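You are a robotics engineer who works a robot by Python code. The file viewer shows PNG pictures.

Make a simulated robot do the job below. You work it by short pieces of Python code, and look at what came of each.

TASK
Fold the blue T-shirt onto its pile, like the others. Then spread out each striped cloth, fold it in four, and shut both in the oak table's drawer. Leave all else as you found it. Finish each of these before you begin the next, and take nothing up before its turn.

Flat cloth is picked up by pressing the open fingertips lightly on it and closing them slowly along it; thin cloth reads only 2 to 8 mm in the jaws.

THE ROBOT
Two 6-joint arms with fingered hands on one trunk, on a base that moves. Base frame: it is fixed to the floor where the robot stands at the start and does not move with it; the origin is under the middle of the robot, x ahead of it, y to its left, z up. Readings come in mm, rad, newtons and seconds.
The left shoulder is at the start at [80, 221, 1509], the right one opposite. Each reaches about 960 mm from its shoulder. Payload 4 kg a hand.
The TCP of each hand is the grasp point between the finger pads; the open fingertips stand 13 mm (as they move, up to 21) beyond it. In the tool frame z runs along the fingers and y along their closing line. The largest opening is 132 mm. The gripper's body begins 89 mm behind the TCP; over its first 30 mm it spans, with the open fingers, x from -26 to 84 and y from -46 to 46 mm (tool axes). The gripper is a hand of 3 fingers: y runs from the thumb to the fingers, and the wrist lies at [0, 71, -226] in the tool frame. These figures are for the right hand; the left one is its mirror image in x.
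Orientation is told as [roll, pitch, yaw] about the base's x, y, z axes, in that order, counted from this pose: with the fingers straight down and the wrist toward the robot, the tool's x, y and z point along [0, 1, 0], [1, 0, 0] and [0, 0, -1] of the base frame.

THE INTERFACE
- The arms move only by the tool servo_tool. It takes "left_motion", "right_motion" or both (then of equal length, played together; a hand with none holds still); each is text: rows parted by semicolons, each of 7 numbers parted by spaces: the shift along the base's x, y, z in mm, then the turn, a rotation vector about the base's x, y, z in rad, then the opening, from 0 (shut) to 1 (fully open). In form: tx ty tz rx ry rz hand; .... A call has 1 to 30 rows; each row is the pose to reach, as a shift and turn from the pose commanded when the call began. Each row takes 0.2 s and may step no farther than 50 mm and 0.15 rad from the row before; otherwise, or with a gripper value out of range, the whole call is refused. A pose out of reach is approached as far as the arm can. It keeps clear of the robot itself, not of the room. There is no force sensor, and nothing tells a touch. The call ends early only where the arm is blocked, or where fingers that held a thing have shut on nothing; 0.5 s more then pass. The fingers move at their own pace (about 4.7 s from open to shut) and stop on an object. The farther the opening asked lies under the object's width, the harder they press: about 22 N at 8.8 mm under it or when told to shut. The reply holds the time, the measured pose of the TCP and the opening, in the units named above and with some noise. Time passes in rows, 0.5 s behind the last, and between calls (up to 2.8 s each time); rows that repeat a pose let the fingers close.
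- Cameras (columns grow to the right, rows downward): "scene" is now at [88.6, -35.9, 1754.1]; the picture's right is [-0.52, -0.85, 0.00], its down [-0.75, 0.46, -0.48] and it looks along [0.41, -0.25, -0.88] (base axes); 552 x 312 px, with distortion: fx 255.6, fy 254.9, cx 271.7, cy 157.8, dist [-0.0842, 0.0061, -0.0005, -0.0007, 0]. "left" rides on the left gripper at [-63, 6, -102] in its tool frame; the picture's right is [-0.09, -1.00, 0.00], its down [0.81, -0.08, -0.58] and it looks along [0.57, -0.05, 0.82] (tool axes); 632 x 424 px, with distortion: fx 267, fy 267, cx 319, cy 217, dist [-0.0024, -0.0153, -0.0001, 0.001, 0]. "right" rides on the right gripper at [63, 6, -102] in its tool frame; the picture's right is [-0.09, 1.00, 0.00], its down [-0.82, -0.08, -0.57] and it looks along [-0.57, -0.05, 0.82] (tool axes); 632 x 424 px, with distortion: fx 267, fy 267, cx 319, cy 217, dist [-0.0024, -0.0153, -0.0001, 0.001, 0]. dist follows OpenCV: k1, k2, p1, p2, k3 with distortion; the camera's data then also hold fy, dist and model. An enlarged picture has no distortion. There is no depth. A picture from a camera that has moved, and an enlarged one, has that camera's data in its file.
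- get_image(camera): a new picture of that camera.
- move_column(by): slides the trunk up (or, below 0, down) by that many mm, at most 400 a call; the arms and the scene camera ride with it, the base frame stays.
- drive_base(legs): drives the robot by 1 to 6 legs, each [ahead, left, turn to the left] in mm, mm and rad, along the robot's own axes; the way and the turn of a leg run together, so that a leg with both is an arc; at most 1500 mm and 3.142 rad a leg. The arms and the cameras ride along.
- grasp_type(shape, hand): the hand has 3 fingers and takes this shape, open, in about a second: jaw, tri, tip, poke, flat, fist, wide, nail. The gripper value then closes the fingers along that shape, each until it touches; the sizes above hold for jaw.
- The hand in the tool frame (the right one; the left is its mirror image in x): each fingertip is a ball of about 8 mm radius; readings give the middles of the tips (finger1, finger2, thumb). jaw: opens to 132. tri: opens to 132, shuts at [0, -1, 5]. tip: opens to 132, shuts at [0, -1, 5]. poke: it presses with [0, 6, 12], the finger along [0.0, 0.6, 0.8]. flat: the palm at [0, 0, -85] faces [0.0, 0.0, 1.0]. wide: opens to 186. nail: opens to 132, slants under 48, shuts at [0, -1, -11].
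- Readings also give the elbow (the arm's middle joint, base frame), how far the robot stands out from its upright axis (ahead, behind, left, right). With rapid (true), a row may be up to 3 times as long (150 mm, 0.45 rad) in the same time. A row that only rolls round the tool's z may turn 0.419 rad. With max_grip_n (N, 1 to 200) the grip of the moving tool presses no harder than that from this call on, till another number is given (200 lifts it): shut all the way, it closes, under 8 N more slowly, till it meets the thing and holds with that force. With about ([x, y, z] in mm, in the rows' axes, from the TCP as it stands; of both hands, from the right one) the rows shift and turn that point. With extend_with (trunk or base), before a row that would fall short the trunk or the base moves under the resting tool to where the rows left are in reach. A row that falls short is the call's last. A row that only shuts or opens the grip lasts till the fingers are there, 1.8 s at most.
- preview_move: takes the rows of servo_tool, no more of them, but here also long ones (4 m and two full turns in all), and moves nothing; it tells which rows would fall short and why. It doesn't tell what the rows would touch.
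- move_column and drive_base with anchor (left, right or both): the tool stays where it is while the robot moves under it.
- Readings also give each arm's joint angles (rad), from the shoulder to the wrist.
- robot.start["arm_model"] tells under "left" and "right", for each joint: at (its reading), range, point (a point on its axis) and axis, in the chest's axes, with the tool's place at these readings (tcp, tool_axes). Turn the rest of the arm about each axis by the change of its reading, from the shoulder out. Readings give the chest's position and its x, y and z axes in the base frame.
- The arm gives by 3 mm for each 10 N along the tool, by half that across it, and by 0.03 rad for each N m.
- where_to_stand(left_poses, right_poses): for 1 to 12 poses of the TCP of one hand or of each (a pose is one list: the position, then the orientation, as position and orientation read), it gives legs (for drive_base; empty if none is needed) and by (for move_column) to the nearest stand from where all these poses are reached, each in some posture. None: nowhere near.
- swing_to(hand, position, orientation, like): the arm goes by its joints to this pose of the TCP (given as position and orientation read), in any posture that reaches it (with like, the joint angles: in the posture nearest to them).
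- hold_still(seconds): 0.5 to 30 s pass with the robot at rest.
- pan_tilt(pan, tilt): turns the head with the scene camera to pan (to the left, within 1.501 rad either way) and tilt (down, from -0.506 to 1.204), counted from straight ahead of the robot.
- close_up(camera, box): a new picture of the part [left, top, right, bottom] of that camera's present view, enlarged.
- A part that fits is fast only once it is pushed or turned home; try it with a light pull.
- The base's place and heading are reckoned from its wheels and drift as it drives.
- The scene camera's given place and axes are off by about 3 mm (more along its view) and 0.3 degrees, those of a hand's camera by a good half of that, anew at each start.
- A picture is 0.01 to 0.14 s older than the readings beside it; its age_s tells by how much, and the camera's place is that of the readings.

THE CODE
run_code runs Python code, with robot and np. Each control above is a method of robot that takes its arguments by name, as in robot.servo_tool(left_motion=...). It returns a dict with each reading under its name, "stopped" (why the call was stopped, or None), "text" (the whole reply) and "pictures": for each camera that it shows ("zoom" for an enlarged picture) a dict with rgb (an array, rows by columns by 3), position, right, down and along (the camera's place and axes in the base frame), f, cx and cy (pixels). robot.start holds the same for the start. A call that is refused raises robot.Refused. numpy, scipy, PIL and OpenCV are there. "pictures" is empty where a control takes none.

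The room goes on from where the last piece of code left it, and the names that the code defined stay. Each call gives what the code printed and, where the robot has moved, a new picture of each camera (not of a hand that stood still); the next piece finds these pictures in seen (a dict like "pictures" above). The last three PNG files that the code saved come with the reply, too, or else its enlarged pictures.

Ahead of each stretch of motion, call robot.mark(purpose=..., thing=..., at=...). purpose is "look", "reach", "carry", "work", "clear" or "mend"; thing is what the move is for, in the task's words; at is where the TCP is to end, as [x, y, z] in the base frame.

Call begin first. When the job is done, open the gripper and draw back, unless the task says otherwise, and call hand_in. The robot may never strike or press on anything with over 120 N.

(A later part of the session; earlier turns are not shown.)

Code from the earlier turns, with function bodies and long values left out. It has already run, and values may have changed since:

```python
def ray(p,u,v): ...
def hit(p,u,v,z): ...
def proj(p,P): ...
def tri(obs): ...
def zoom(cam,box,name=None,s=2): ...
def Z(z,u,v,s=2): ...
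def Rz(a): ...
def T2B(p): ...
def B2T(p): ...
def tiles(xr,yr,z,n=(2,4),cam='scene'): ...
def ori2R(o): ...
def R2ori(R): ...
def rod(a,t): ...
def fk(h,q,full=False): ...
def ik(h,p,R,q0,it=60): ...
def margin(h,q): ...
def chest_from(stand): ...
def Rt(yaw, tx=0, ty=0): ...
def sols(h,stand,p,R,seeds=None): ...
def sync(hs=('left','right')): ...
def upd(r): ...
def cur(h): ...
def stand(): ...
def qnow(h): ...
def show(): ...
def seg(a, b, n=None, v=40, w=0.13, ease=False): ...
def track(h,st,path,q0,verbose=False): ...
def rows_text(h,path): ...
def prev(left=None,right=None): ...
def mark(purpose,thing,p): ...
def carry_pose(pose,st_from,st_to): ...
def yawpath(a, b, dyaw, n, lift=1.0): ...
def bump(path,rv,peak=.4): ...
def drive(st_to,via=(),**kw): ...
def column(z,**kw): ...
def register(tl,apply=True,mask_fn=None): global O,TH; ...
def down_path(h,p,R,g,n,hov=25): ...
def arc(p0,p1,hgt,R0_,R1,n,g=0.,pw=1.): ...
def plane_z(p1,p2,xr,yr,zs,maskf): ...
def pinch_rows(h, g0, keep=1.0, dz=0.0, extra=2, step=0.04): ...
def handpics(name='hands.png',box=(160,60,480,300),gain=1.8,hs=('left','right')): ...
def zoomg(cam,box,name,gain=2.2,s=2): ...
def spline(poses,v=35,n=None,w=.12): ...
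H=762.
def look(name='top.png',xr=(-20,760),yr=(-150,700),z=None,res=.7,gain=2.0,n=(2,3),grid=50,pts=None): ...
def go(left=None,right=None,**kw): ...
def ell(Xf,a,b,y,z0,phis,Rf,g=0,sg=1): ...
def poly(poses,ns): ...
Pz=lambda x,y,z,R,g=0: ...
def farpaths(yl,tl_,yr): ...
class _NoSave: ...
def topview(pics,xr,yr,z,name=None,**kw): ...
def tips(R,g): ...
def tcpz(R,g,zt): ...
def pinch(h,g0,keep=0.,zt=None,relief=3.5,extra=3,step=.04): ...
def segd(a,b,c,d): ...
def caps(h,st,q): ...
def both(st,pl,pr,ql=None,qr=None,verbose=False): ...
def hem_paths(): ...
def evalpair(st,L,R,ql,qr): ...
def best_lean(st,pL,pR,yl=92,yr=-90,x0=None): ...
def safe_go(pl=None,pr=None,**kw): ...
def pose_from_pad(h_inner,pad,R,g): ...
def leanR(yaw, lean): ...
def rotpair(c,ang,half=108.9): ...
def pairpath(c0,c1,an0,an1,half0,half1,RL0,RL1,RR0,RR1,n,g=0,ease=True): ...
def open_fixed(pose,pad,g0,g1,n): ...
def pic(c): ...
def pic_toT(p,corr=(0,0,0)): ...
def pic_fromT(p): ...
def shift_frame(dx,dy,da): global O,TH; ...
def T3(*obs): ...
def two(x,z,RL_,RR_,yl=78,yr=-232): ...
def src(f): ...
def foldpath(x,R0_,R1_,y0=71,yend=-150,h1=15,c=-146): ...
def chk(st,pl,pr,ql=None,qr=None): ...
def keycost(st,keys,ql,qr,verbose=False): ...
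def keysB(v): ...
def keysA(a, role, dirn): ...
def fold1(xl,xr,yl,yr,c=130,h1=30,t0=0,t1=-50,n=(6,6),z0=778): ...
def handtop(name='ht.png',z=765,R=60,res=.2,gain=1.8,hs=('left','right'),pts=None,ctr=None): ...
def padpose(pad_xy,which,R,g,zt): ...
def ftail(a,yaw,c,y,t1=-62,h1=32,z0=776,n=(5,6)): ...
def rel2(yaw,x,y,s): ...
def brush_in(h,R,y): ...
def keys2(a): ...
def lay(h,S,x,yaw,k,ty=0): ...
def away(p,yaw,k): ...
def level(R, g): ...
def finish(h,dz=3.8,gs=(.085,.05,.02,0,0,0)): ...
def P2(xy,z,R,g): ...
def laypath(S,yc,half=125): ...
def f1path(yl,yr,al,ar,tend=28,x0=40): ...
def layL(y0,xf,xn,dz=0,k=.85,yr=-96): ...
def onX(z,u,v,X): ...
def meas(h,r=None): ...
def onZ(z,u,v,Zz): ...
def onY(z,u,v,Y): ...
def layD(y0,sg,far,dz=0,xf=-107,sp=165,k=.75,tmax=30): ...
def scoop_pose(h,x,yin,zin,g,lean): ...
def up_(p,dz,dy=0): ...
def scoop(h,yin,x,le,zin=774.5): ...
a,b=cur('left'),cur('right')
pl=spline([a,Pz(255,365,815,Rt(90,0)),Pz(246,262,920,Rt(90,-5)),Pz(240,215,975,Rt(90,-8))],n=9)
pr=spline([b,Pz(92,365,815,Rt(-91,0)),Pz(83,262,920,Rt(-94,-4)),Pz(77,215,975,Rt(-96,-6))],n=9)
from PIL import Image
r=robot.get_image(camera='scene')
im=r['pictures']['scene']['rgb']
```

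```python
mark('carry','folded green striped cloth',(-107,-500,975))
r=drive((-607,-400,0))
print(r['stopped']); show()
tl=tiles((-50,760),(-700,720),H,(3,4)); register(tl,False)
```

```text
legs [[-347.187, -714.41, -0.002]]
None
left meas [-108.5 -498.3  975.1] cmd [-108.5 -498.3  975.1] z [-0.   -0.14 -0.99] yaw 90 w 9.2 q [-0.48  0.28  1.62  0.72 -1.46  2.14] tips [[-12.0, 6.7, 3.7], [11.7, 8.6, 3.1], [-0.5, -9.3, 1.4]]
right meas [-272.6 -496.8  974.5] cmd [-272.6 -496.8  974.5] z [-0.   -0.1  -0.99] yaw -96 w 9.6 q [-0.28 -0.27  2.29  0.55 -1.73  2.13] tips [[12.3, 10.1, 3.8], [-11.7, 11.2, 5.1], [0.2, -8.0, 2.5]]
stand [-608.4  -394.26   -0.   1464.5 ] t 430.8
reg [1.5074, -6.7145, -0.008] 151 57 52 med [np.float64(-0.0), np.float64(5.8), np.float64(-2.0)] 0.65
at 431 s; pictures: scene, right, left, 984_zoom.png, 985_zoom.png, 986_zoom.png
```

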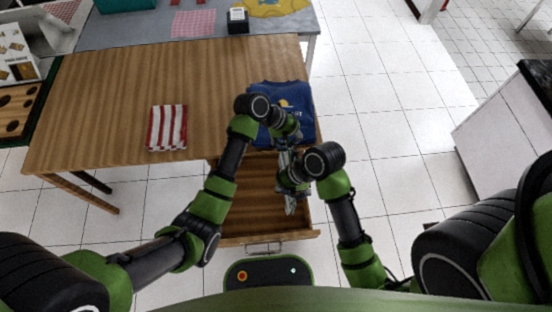

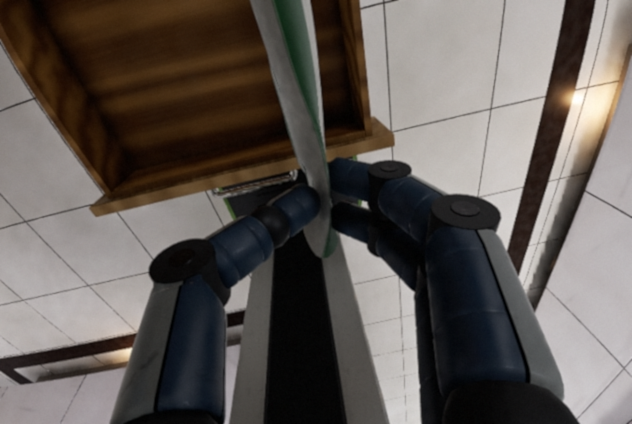

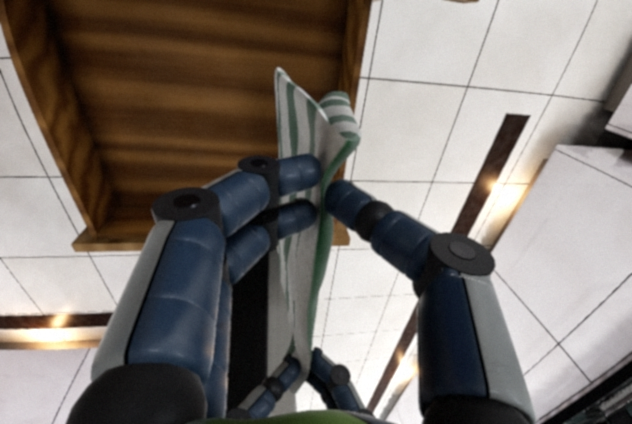

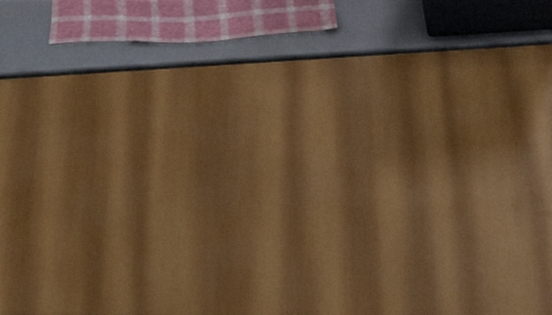

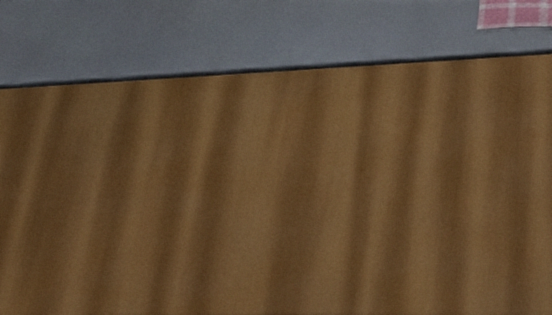

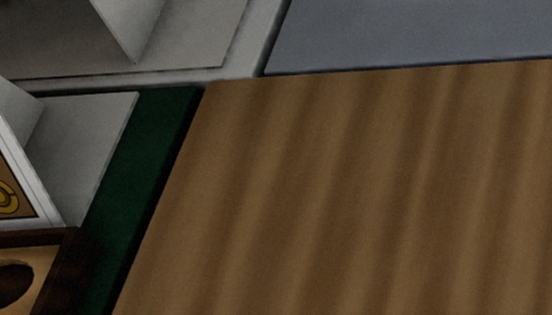

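```python
shift_frame(-2.5,-6.7,-0.008)
show()
ims=[]
pS=tiles((-420,60),(-650,-120),727,(2,2))
for nm,P in (('scene',pS),('left',[pic('left')]),('right',[pic('right')])):
    topview(P,(-420,60),(-650,-120),727,'_t.png',res=1.0,grid=50,gain=2.5)
    ims.append(np.array(Image.open('_t.png').convert('RGB')))
Image.fromarray(np.hstack(ims)).save('d727.png')
ims=[]
for nm,P in (('scene',pS),('left',[pic('left')]),('right',[pic('right')])):
    topview(P,(-420,60),(-650,-120),645,'_t.png',res=1.0,grid=50,gain=2.5)
    ims.append(np.array(Image.open('_t.png').convert('RGB')))
import os; os.remove('_t.png')
Image.fromarray(np.hstack(ims)).save('d645.png')
```

```text
left meas [-102.1 -492.4  975.1] cmd [-102.1 -492.4  975.1] z [-0.   -0.14 -0.99] yaw 90 w 9.2 q [-0.48  0.28  1.62  0.72 -1.46  2.14] tips [[-12.0, 6.7, 3.7], [11.7, 8.6, 3.1], [-0.5, -9.3, 1.4]]
right meas [-266.1 -492.2  974.5] cmd [-266.1 -492.2  974.5] z [-0.   -0.1  -0.99] yaw -96 w 9.6 q [-0.28 -0.27  2.29  0.55 -1.73  2.13] tips [[12.3, 10.1, 3.8], [-11.7, 11.2, 5.1], [0.2, -8.0, 2.5]]
stand [-602.78 -392.39    0.01 1464.5 ] t 430.8
at 433 s; pictures: d727.png, d645.png
```

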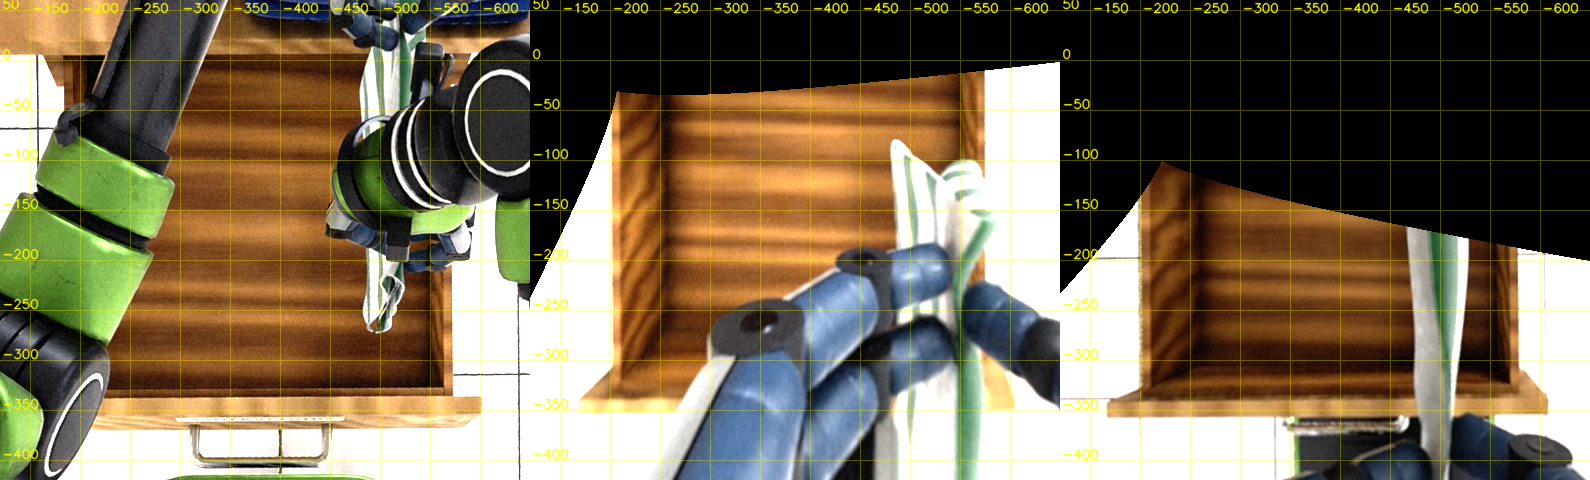

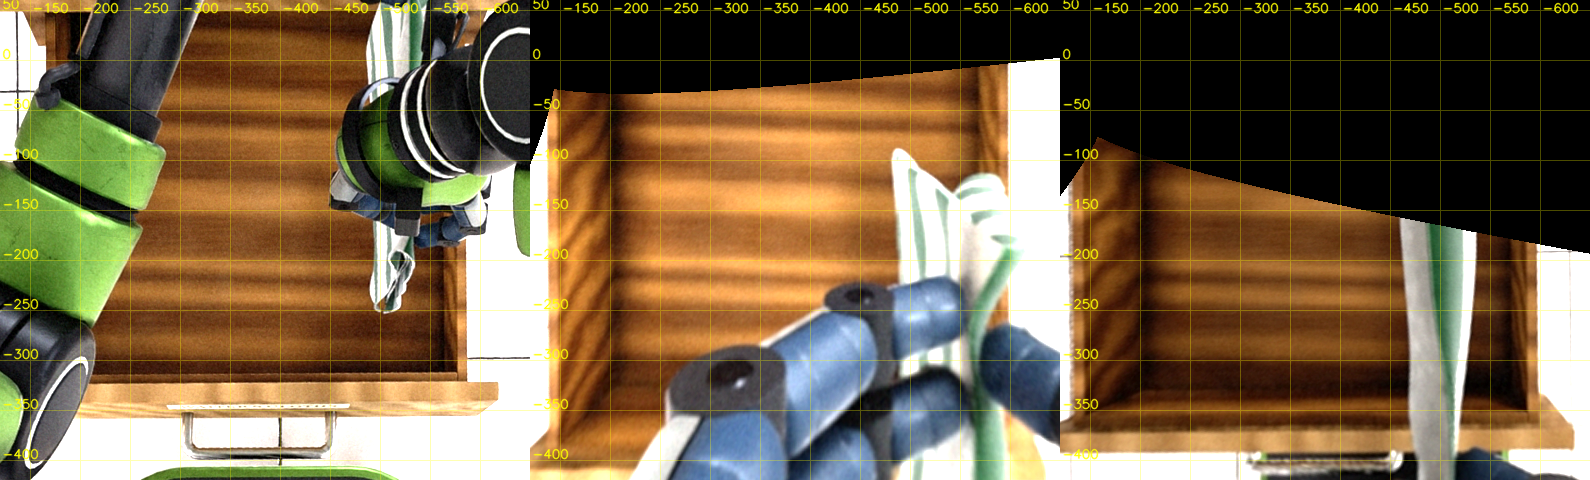

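```python
zl=zoomg('left',[40,150,200,270],'zl.png',gain=3.5)
zr=zoomg('right',[50,110,210,230],'zr.png',gain=3.5)
print(zl['rgb'].shape, zr['rgb'].shape)
```

```text
(421, 632, 3) (421, 632, 3)
at 433 s; pictures: zl.png, zr.png
```

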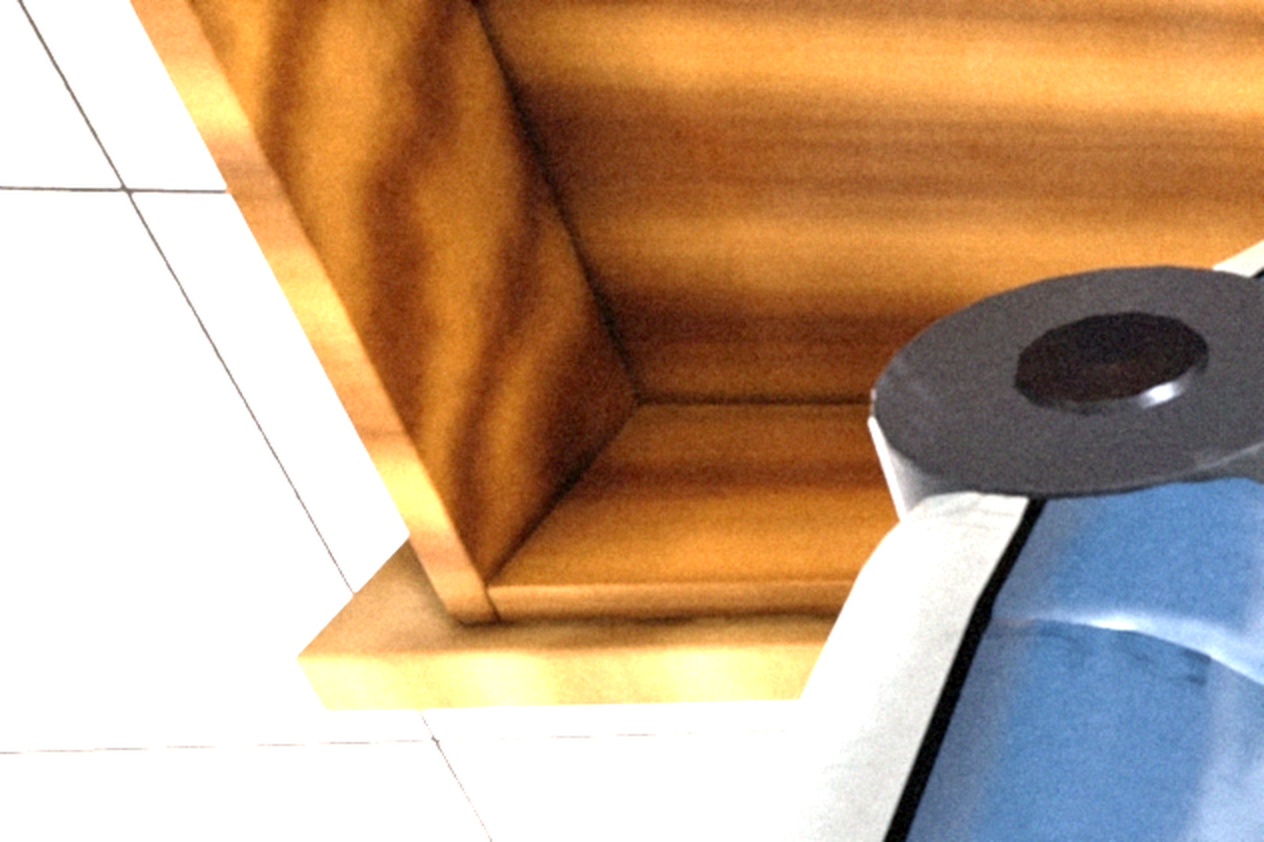

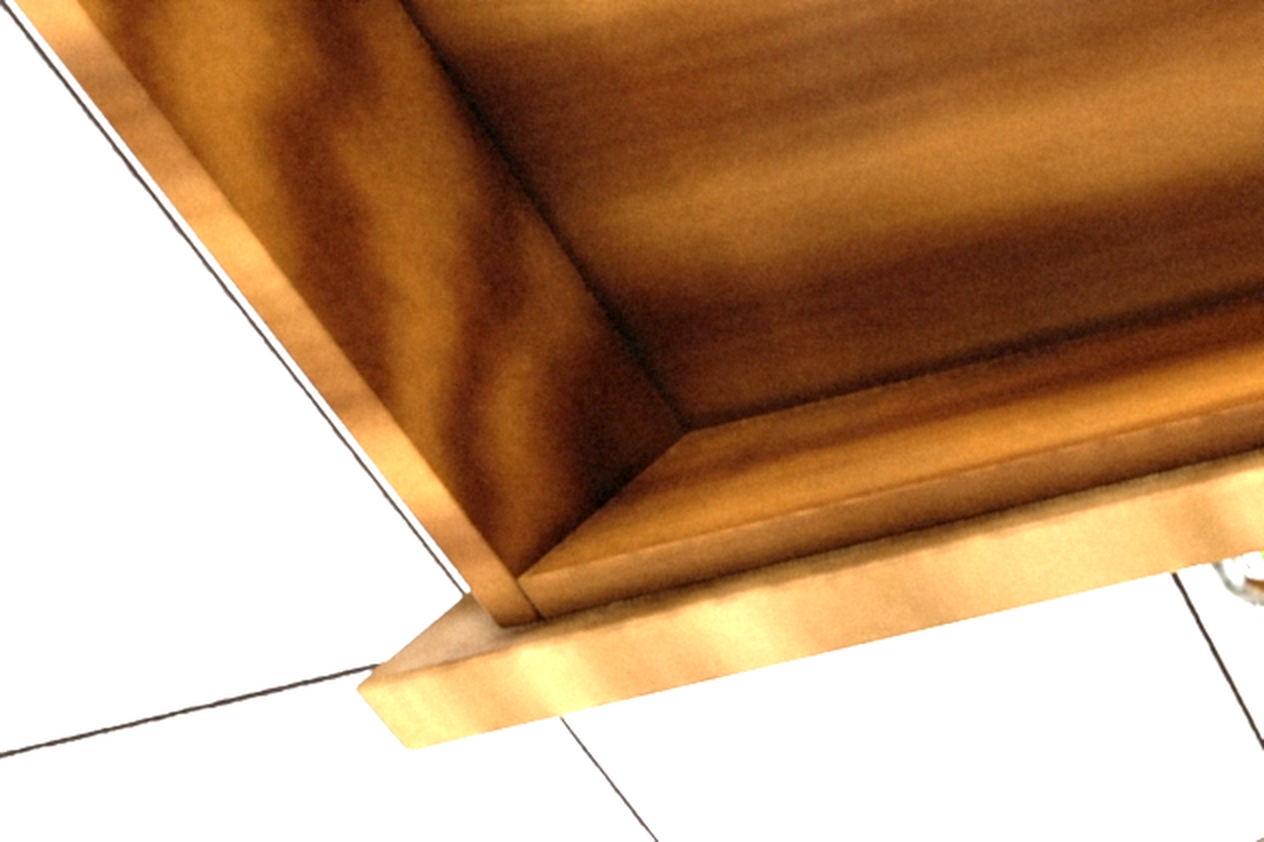

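```python
print('floor corner',T3(Z(zl,641,403),Z(zr,688,431)))
print('wall top inner',T3(Z(zl,486,586),Z(zr,516,578)))
print('wall top outer',T3(Z(zl,496,621),Z(zr,541,618)))
print('panel corner in',T3(Z(zl,298,657),Z(zr,357,687)))
print('panel corner out',T3(Z(zl,326,709),Z(zr,410,748)))
for v in (320,330):
    print(onX(zl,641,403,-v), onX(zr,688,431,-v))
zs=zoomg('scene',[270,195,330,245],'zs.png',gain=3.0)
zr2=zoomg('right',[310,80,420,170],'zr2.png',gain=3.5)
```

```text
floor corner (array([-332.3, -200. ,  637.4]), array([0., 0.]))
wall top inner (array([-331.8, -200.5,  713.5]), array([0.3, 0.3]))
wall top outer (array([-341.2, -200. ,  714.4]), array([0., 0.]))
panel corner in (array([-343. , -164.5,  724. ]), array([0.4, 0.4]))
panel corner out (array([-359.6, -163.2,  722.7]), array([0.1, 0.1]))
[-320.  -211.5  655.9] [-320.  -228.5  680. ]
[-330.  -202.1  640.9] [-330.  -205.4  645.5]
at 433 s; pictures: zs.png, zr2.png
```

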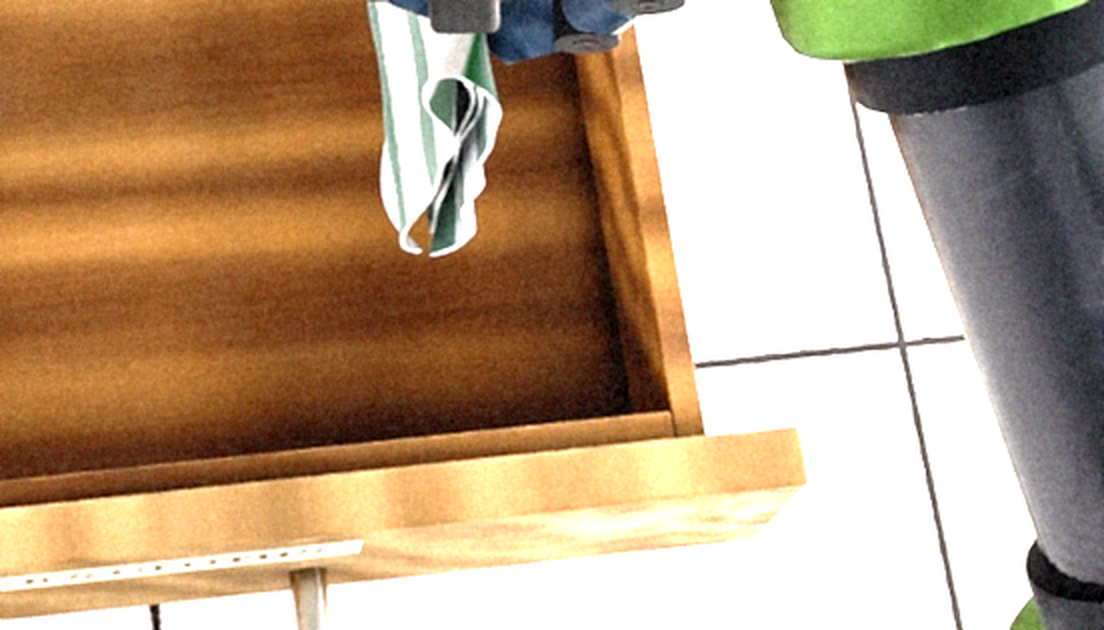

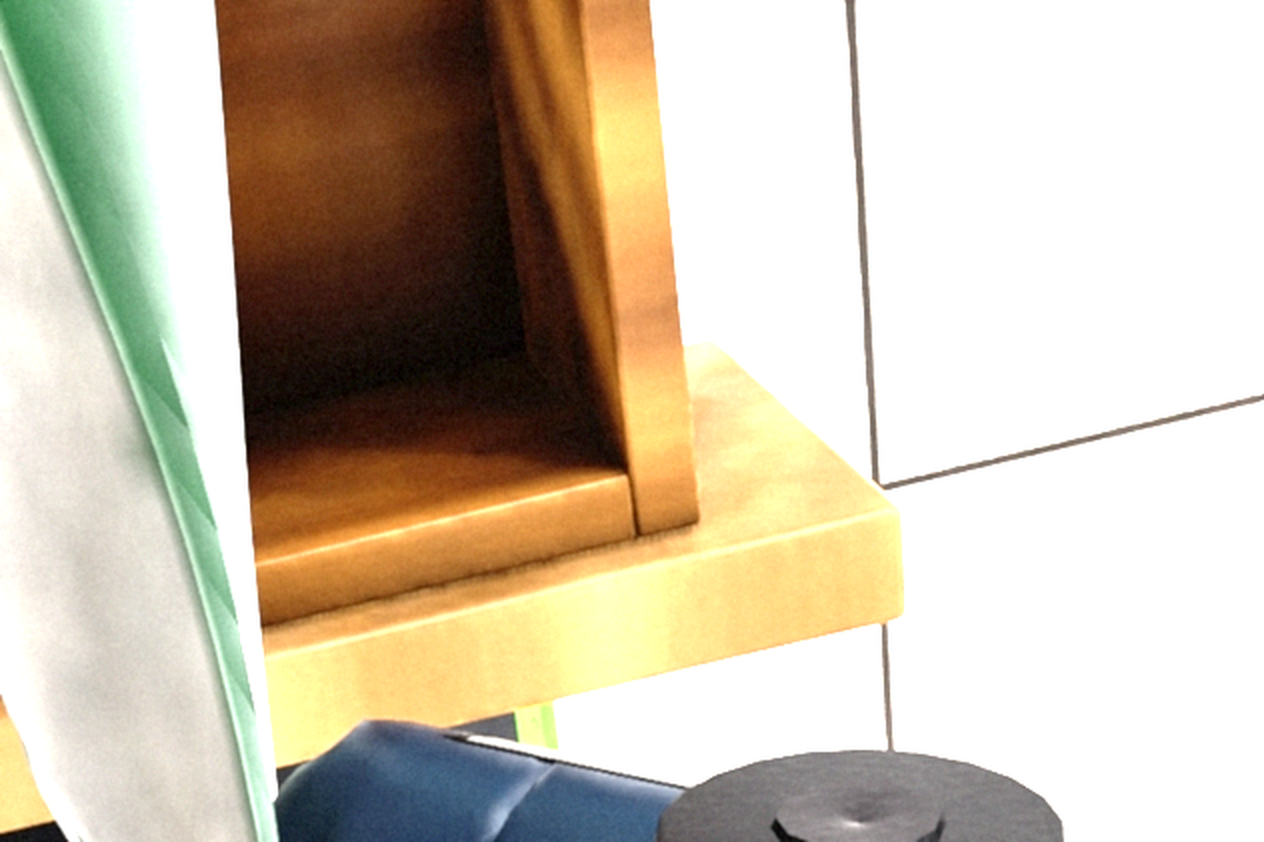

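```python
print('right wall',onZ(zr2,627,473,714),onZ(zs,669,410,714))
ZF=637.5
pl,pr=layD(-510,1,'left',sp=164)
s=stand()
for cz in (1365,1350,1335):
    dz=cz-s[3]
    L0=up_(cur('left'),dz); R0=up_(cur('right'),dz)
    print(cz)
    both((s[0],s[1],s[2],cz),seg(L0,pl[0])+pl,seg(R0,pr[0],n=len(seg(L0,pl[0])))+pr,qnow('left'),qnow('right'))
```

```text
right wall [-328.8 -572.8  714. ] [-324.7 -565.1  714. ]
1365
   left err 0.0 margin [1.29 1.29 0.84 1.62 0.54 0.86] |q6|min 1.21 dq 0.27 elbow z 999 elbow |y| behind None
   right err 0.0 margin [0.97 0.8  0.33 2.18 0.34 0.48] |q6|min 1.14 dq 0.21 elbow z 989 elbow |y| behind None
   clear 29 at 1 of 17
1350
   left err 0.0 margin [1.29 1.28 0.94 1.63 0.51 0.83] |q6|min 1.24 dq 0.27 elbow z 983 elbow |y| behind None
   right err 0.0 margin [0.97 0.81 0.31 2.18 0.32 0.47] |q6|min 1.18 dq 0.21 elbow z 974 elbow |y| behind None
   clear 29 at 1 of 17
1335
   left err 0.0 margin [1.29 1.27 1.   1.63 0.5  0.81] |q6|min 1.26 dq 0.26 elbow z 968 elbow |y| behind None
   right err 0.0 margin [0.97 0.82 0.29 2.18 0.3  0.46] |q6|min 1.23 dq 0.22 elbow z 959 elbow |y| behind None
   clear 29 at 1 of 17
at 433 s; pictures: none, as the robot has not moved
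```

```python
mark('carry','folded green striped cloth into the drawer',pl[-1][0])
r=column(1365); print(r['stopped'])
aL=seg(cur('left'),pl[1],n=4); aR=seg(cur('right'),pr[1],n=4)
print([np.round(p[0]) for p in aL])
r=safe_go(aL+pl[2:8],aR+pr[2:8]); print(r['stopped']); show()
handpics(box=(160,20,480,260),gain=2.5)
zs=zoomg('scene',[215,130,335,250],'zs.png',gain=2.6)
```

```text
None
[array([-104., -498.,  859.]), array([-105., -502.,  842.]), array([-106., -506.,  825.]), array([-107., -510.,  808.])]
None
left meas [-106.6 -427.5  771.7] cmd [-107.  -428.   772.5] z [-0.   -0.44 -0.9 ] yaw 90 w 9.2 q [-0.22  0.14  1.38  1.15 -1.35  1.61] tips [[-11.9, 8.4, 3.7], [11.7, 8.6, 3.1], [-0.5, -9.3, 1.4]]
right meas [-270.3 -427.9  772.6] cmd [-271.  -428.   772.5] z [ 0.   -0.33 -0.94] yaw -96 w 9.6 q [-0.67 -0.18  1.92  0.24 -1.46  2.34] tips [[12.6, 10.9, 3.8], [-11.7, 11.2, 5.1], [0.3, -7.8, 0.5]]
stand [-604.09 -393.98    0.01 1364.8 ] t 438.0
at 438 s; pictures: scene, right, left, hands.png, zs.png
```

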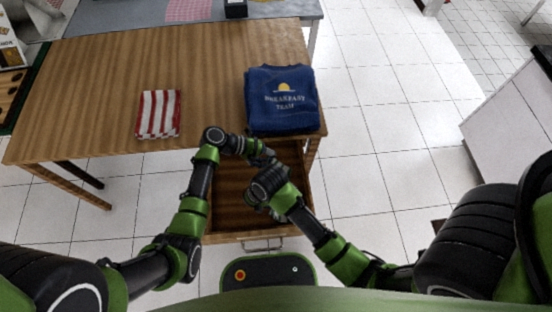

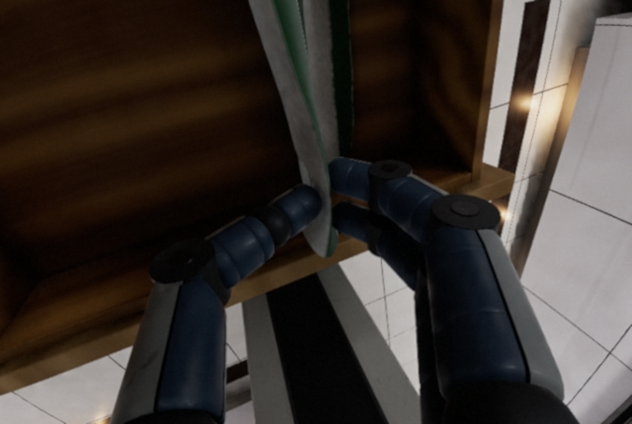

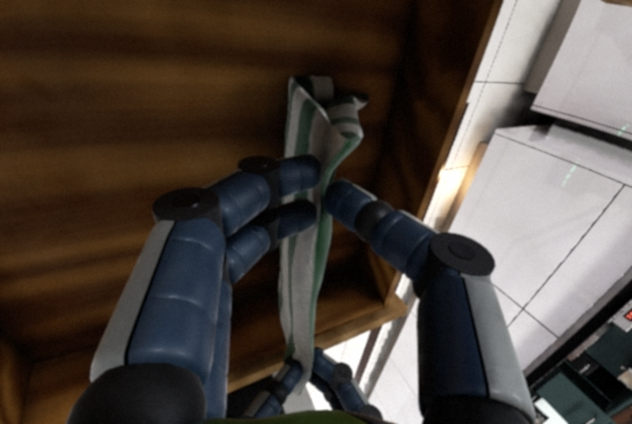

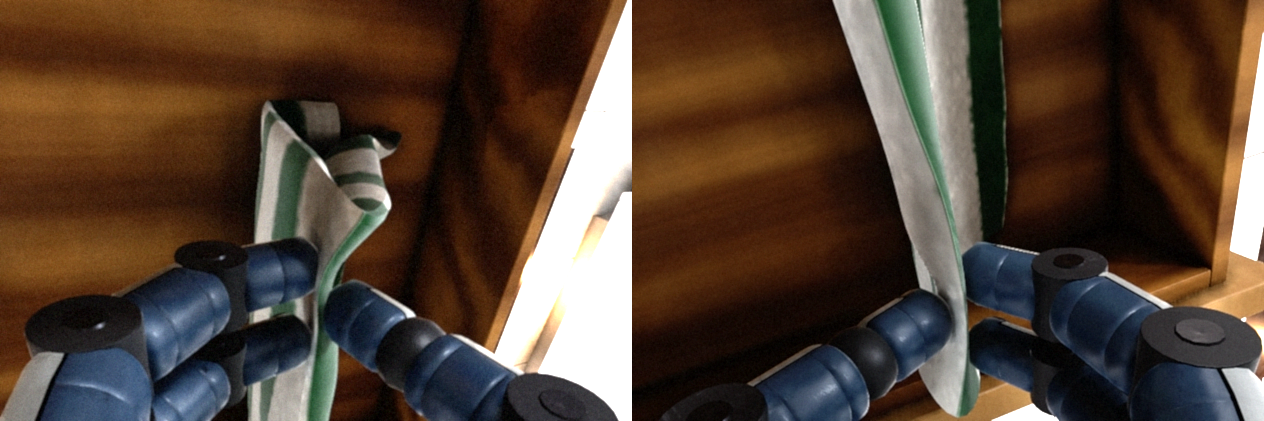

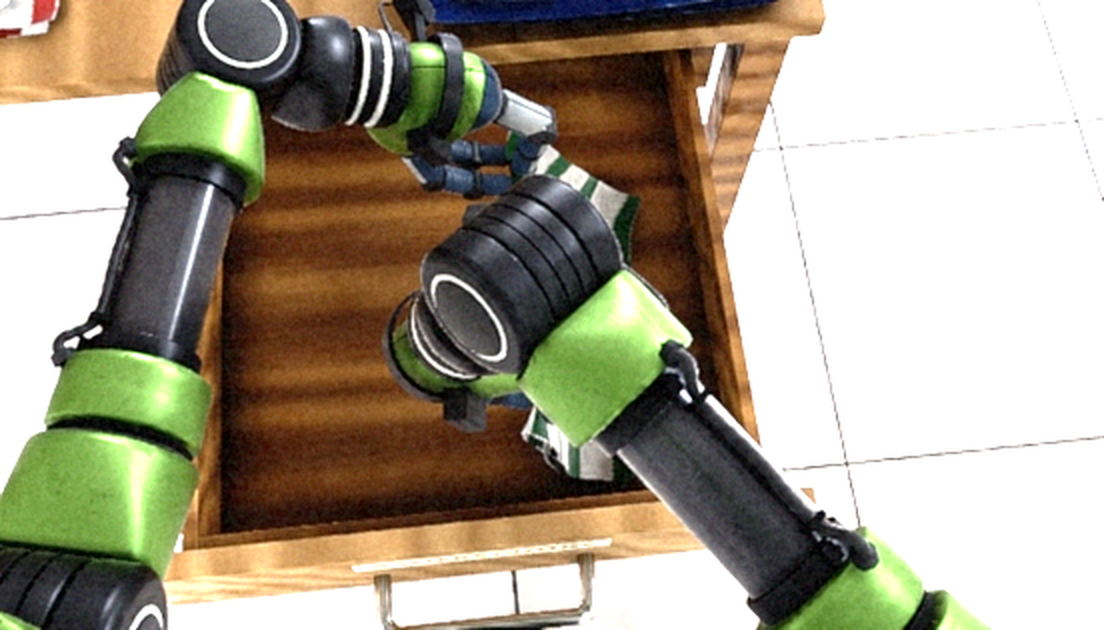

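```python
zl=zoomg('left',[270,55,390,155],'zl.png',gain=4.0)
print(onZ(zl,700,300,640))
```

```text
[ -86.2 -509.   640. ]
at 438 s; pictures: zl.png
```

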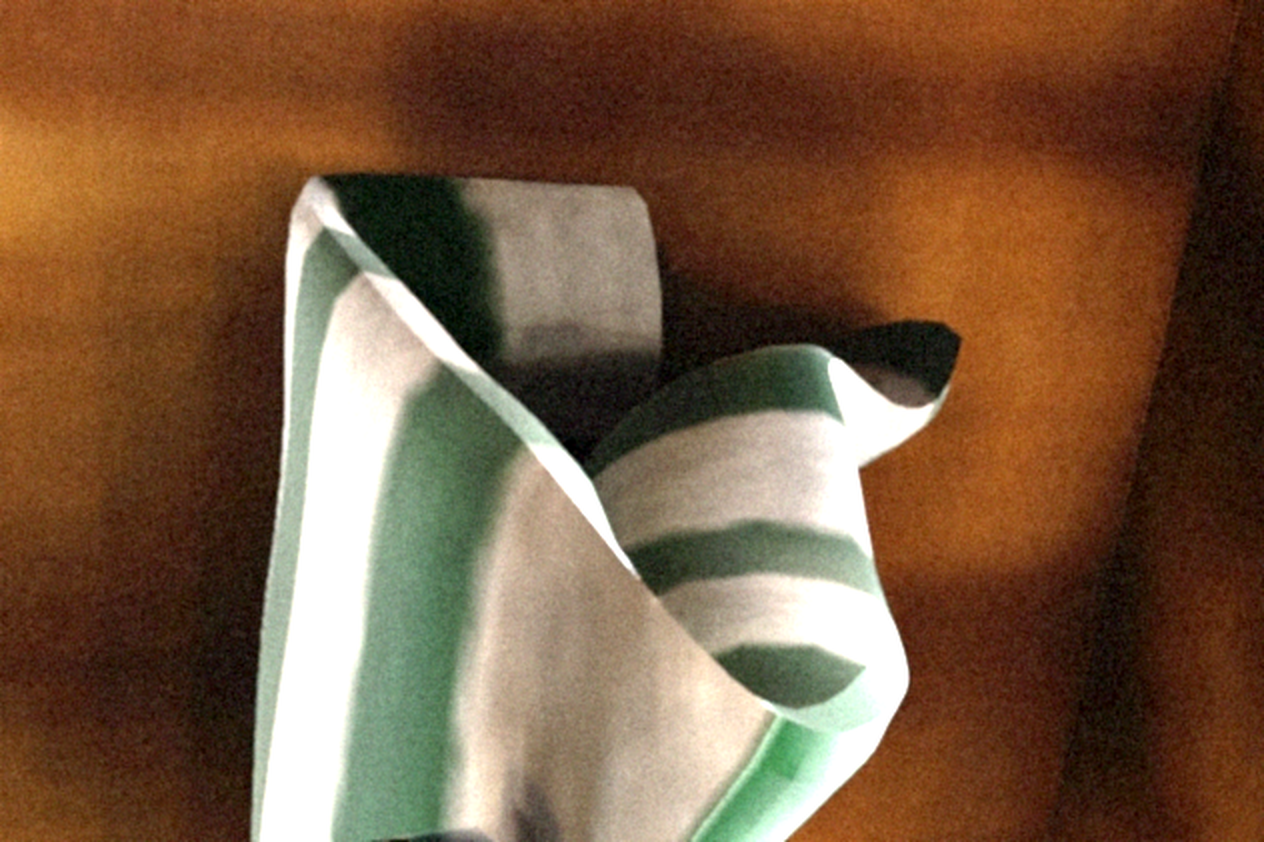

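```python
r=safe_go(pl[8:],pr[8:]); print(r['stopped']); show()
handpics(box=(160,20,520,300),gain=3.0)
zs=zoomg('scene',[205,130,325,250],'zs.png',gain=2.6)
```

```text
None
left meas [-106.3 -318.7  668.5] cmd [-107.  -320.   668.5] z [-0.   -0.5  -0.86] yaw 90 w 9.2 q [ 0.06  0.25  0.88  1.23 -1.48  1.13] tips [[-11.9, 8.4, 3.7], [11.7, 8.6, 3.1], [-0.5, -9.3, 1.4]]
right meas [-270.6 -319.8  669.1] cmd [-271.  -320.   668.5] z [ 0.   -0.39 -0.92] yaw -96 w 9.2 q [-0.91  0.08  1.34  0.14 -1.14  2.53] tips [[12.6, 10.9, 3.8], [-11.7, 11.2, 5.1], [0.3, -7.8, 0.5]]
stand [-603.79 -393.11    0.   1364.8 ] t 440.2
at 440 s; pictures: scene, right, left, hands.png, zs.png
```

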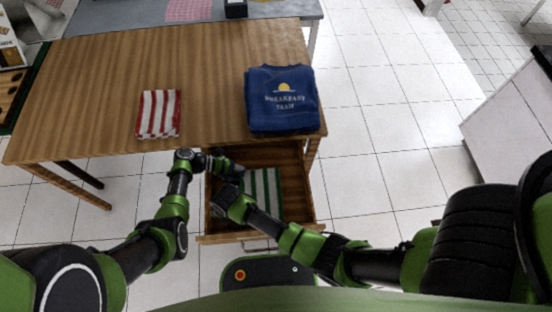

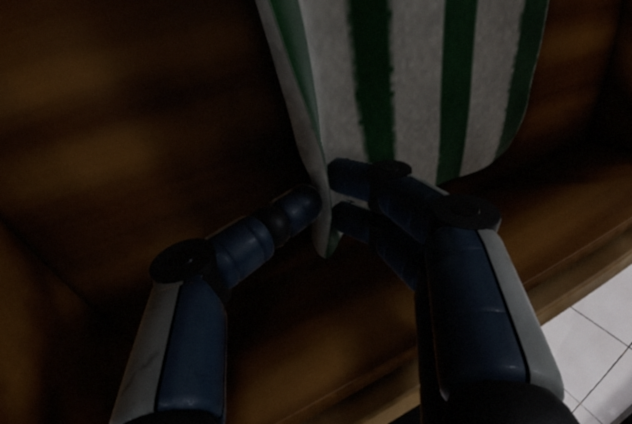

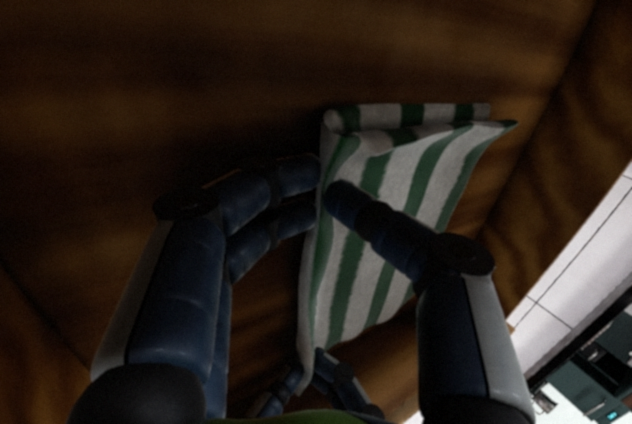

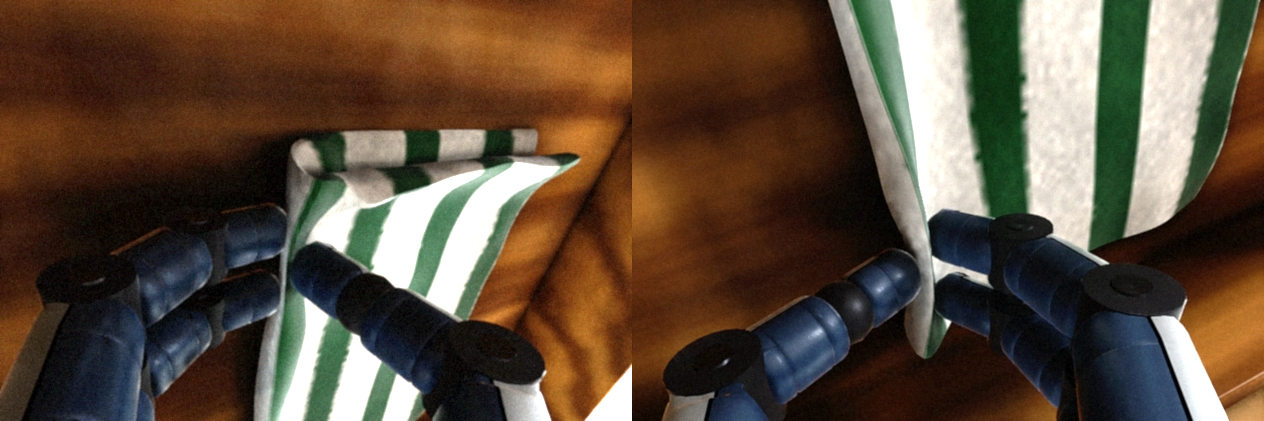

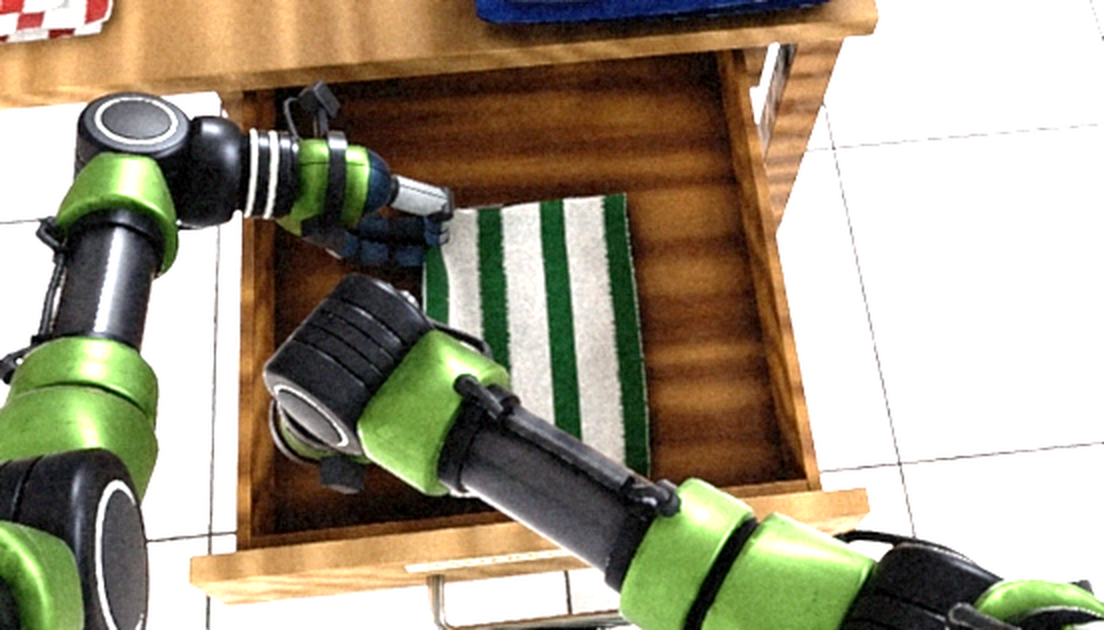

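```python
L0=cur('left');R0=cur('right')
oL=open_fixed(L0,'fingers',.07,.2,3); oR=open_fixed(R0,'thumb',.07,.2,3)
oL+= [oL[-1]]; oR+=[oR[-1]]
def outp(o,yaw,S):
    p=o[0]; return [Pz(p[0]+dx,p[1]+dy,p[2]+dz,Rt(yaw if yw is None else yw,t,0),g) for dx,dy,dz,t,yw,g in S]
sL=outp(oL[-1],90,[(0,12,-2,-29,None,.2),(0,26,-2,-26,None,.2),(0,38,4,-21,None,.2),(0,47,20,-16,None,.2),(0,55,52,-12,None,.2)])
sR=outp(oR[-1],-96,[(0,12,-2,-21,None,.2),(0,26,-2,-18,None,.2),(0,38,4,-13,None,.2),(0,45,20,-8,None,.2),(0,43,52,-3,None,.2)])
wL=spline([sL[-1],Pz(-112,-235,785,Rt(90,-8),.24),Pz(-165,-185,825,Rt(90,-5),.24),Pz(-270,-175,840,Rt(90,-4),.24)],n=9)
wR=spline([sR[-1],Pz(-271,-335,785,Rt(-94,0),.24),Pz(-235,-415,825,Rt(-92,0),.24),Pz(-135,-440,840,Rt(-90,0),.24)],n=9)
PL=oL+sL+wL; PR=oR+sR+wR
both(stand(),PL,PR,qnow('left'),qnow('right'))
for p in PL: print(p[0].round(),end=' ')
print()
for p in PR: print(p[0].round(),end=' ')
print()
# pick-up check for red, right hand far
for sy in (-30,0,30):
    st=(-255,sy,0,1465); print(sy)
    dnL,clL=scoop('left',52,77,-3.5); dnR,clR=scoop('right',52,240,-5.5)
    a=[Pz(79,sy+218,940,Rt(90,-4),.24)]; b=[Pz(214,sy-47,940,Rt(-90,0),.24)]
    pa=a+seg(a[0],dnL[0],8)+dnL+clL; pb=b+seg(b[0],dnR[0],8)+dnR+clR
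    both(st,pa,pb,qnow('left'),qnow('right'))
```

```text
left err 0.0 margin [1.56 0.87 0.41 1.63 0.01 1.38] |q6|min 1.46 dq 0.16 elbow z 988 elbow |y| behind None
   right err 0.0 margin [0.97 0.96 0.54 2.19 0.35 0.48] |q6|min 1.03 dq 0.14 elbow z 988 elbow |y| behind None
   clear 32 at 0 of 18
[-107. -322.  670.] [-107. -325.  671.] [-107. -327.  673.] [-107. -327.  673.] [-107. -315.  671.] [-107. -301.  671.] [-107. -289.  677.] [-107. -280.  693.] [-107. -272.  725.] [-108. -258.  753.] [-110. -242.  776.] [-116. -225.  795.] [-134. -204.  811.] [-158. -187.  823.] [-181. -182.  829.] [-207. -178.  835.] [-237. -176.  839.] [-270. -175.  840.] 
[-271. -323.  670.] [-272. -325.  671.] [-272. -328.  672.] [-272. -328.  672.] [-272. -316.  670.] [-272. -302.  670.] [-272. -290.  676.] [-272. -283.  692.] [-272. -285.  724.] [-272. -303.  751.] [-271. -323.  775.] [-270. -346.  793.] [-260. -376.  808.] [-246. -404.  820.] [-229. -419.  827.] [-204. -430.  834.] [-172. -437.  838.] [-135. -440.  840.] 
-30
   left err 0.0 margin [1.56 0.82 0.41 2.05 0.01 1.25] |q6|min 1.3 dq 0.08 elbow z 1094 elbow |y| behind None
   right err 0.0 margin [1.28 1.23 0.76 2.04 0.35 1.02] |q6|min 1.03 dq 0.15 elbow z 1095 elbow |y| behind None
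   clear 26 at 8 of 18
0
   left err 0.0 margin [1.46 0.81 0.41 2.05 0.01 1.16] |q6|min 1.24 dq 0.09 elbow z 1093 elbow |y| behind None
   right err 0.0 margin [1.33 1.23 0.76 2.04 0.35 1.04] |q6|min 1.08 dq 0.13 elbow z 1095 elbow |y| behind None
   clear 26 at 12 of 18
30
   left err 0.0 margin [1.37 0.81 0.41 2.05 0.01 1.07] |q6|min 1.19 dq 0.1 elbow z 1091 elbow |y| behind None
   right err 0.0 margin [1.39 1.23 0.76 2.04 0.35 1.04] |q6|min 1.13 dq 0.11 elbow z 1095 elbow |y| behind None
   clear 26 at 12 of 18
at 440 s; pictures: none, as the robot has not moved
```

```python
wL=spline([sL[-1],Pz(-112,-240,778,Rt(90,-8),.24),Pz(-160,-205,810,Rt(90,-3),.24),Pz(-250,-200,820,Rt(90,0),.24)],n=8)
wR=spline([sR[-1],Pz(-271,-335,778,Rt(-94,0),.24),Pz(-235,-410,810,Rt(-92,0),.24),Pz(-130,-435,820,Rt(-90,0),.24)],n=8)
PL=oL+sL+wL; PR=oR+sR+wR
both(stand(),PL,PR,qnow('left'),qnow('right'))
mark('clear','folded green striped cloth',PL[-1][0])
r=safe_go(PL[:9],PR[:9]); print(r['stopped']); show()
handpics(box=(160,20,520,300),gain=3.0)
zs=zoomg('scene',[205,130,325,250],'zs.png',gain=2.6)
```

```text
left err 0.0 margin [1.72 0.89 0.47 1.63 0.14 1.36] |q6|min 1.46 dq 0.16 elbow z 988 elbow |y| behind None
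   right err 0.0 margin [0.97 0.96 0.58 2.19 0.4  0.48] |q6|min 1.03 dq 0.14 elbow z 988 elbow |y| behind None
   clear 32 at 0 of 17
None
left meas [-106.4 -271.1  724.3] cmd [-107.  -272.4  724.8] z [-0.   -0.21 -0.98] yaw 90 w 27.0 q [ 0.04  0.12  1.37  0.91 -1.55  1.48] tips [[-12.4, 21.5, 4.9], [11.8, 21.8, 5.5], [-0.2, -22.6, 4.1]]
right meas [-271.2 -284.9  724.1] cmd [-271.9 -284.9  723.8] z [ 0.   -0.05 -1.  ] yaw -96 w 26.6 q [-0.83 -0.04  1.62  0.41 -1.06  2.4 ] tips [[11.2, 20.9, 5.3], [-11.8, 20.9, 5.5], [0.0, -22.9, 4.2]]
stand [-604.22 -393.39    0.01 1364.8 ] t 442.7
at 443 s; pictures: scene, right, left, hands.png, zs.png
```

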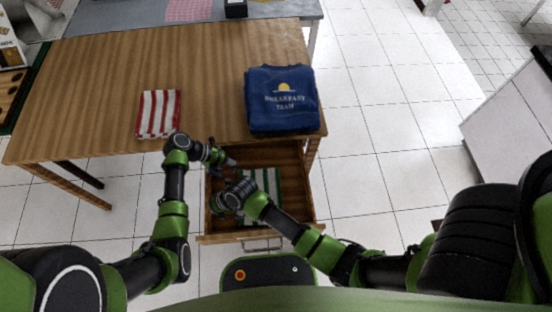

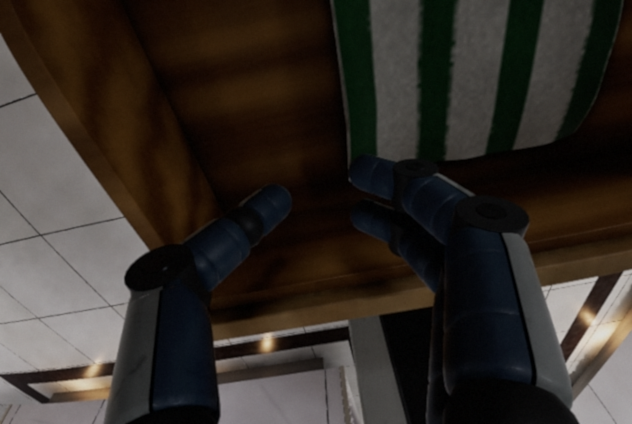

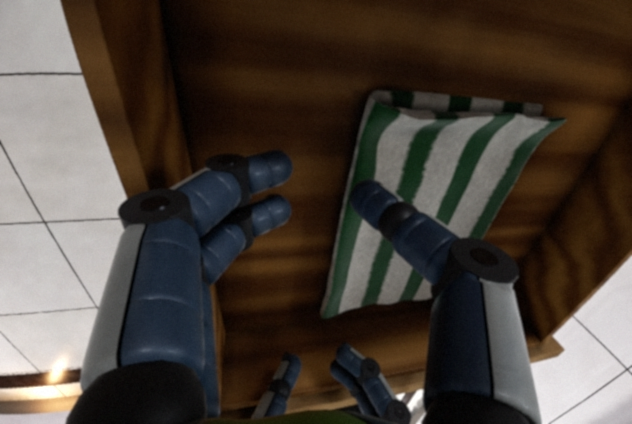

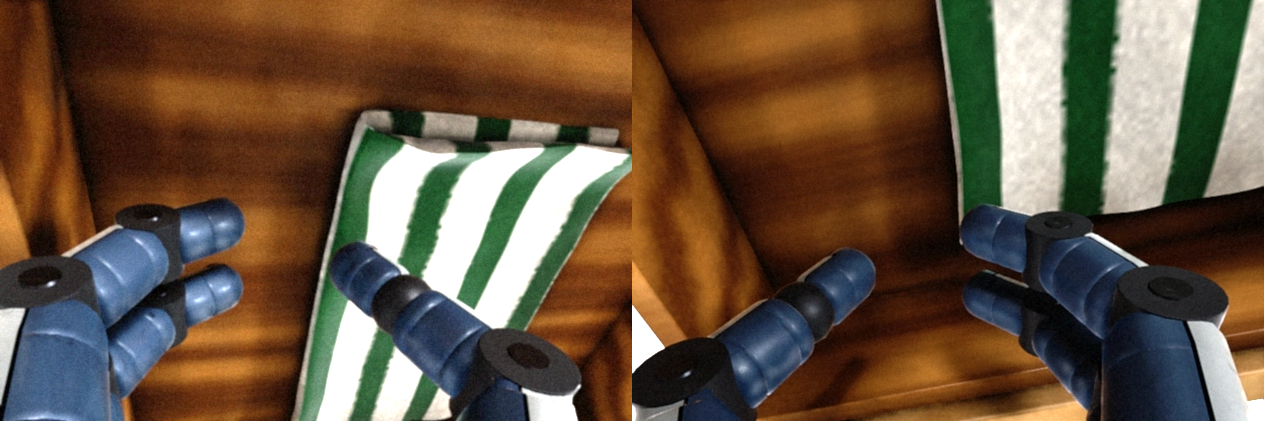

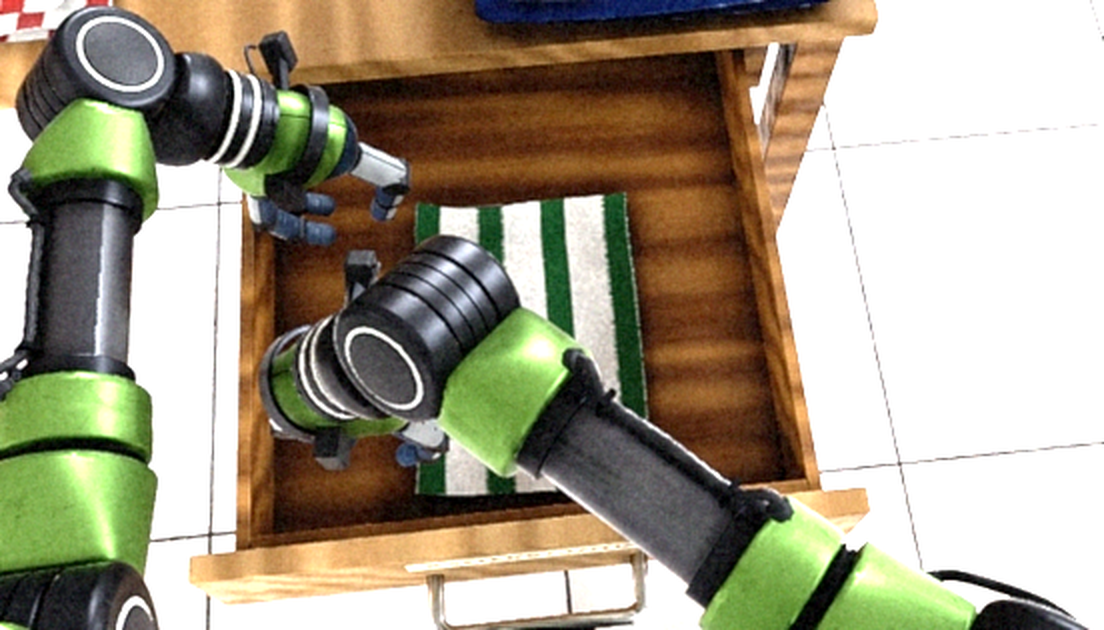

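```python
pA=pic('left'); 
r=safe_go(PL[9:],PR[9:]); print(r['stopped']); show()
zs=zoomg('scene',[205,130,325,250],'zs.png',gain=2.6)
t=look('top.png',xr=(-380,20),yr=(-620,-160),z=650,res=.5,n=(2,2),gain=2.6)
handpics(box=(0,0,632,424),gain=2.6)
```

```text
None
left meas [-249.2 -199.2  819.7] cmd [-250. -200.  820.] z [ 0.  0. -1.] yaw 90 w 30.3 q [ 0.15 -0.26  2.1   0.73 -1.87  1.63] tips [[-12.4, 23.7, 4.5], [12.0, 24.3, 4.6], [-0.8, -25.1, 3.9]]
right meas [-129.  -435.5  820.6] cmd [-130. -435.  820.] z [ 0.  0. -1.] yaw -90 w 31.1 q [-0.26  0.08  1.75  0.67 -1.61  1.94] tips [[11.3, 23.4, 5.3], [-12.2, 22.3, 5.0], [0.6, -25.1, 4.0]]
stand [-604.24 -393.61    0.   1364.8 ] t 444.9
at 445 s; pictures: scene, right, left, zs.png, top.png, hands.png
```

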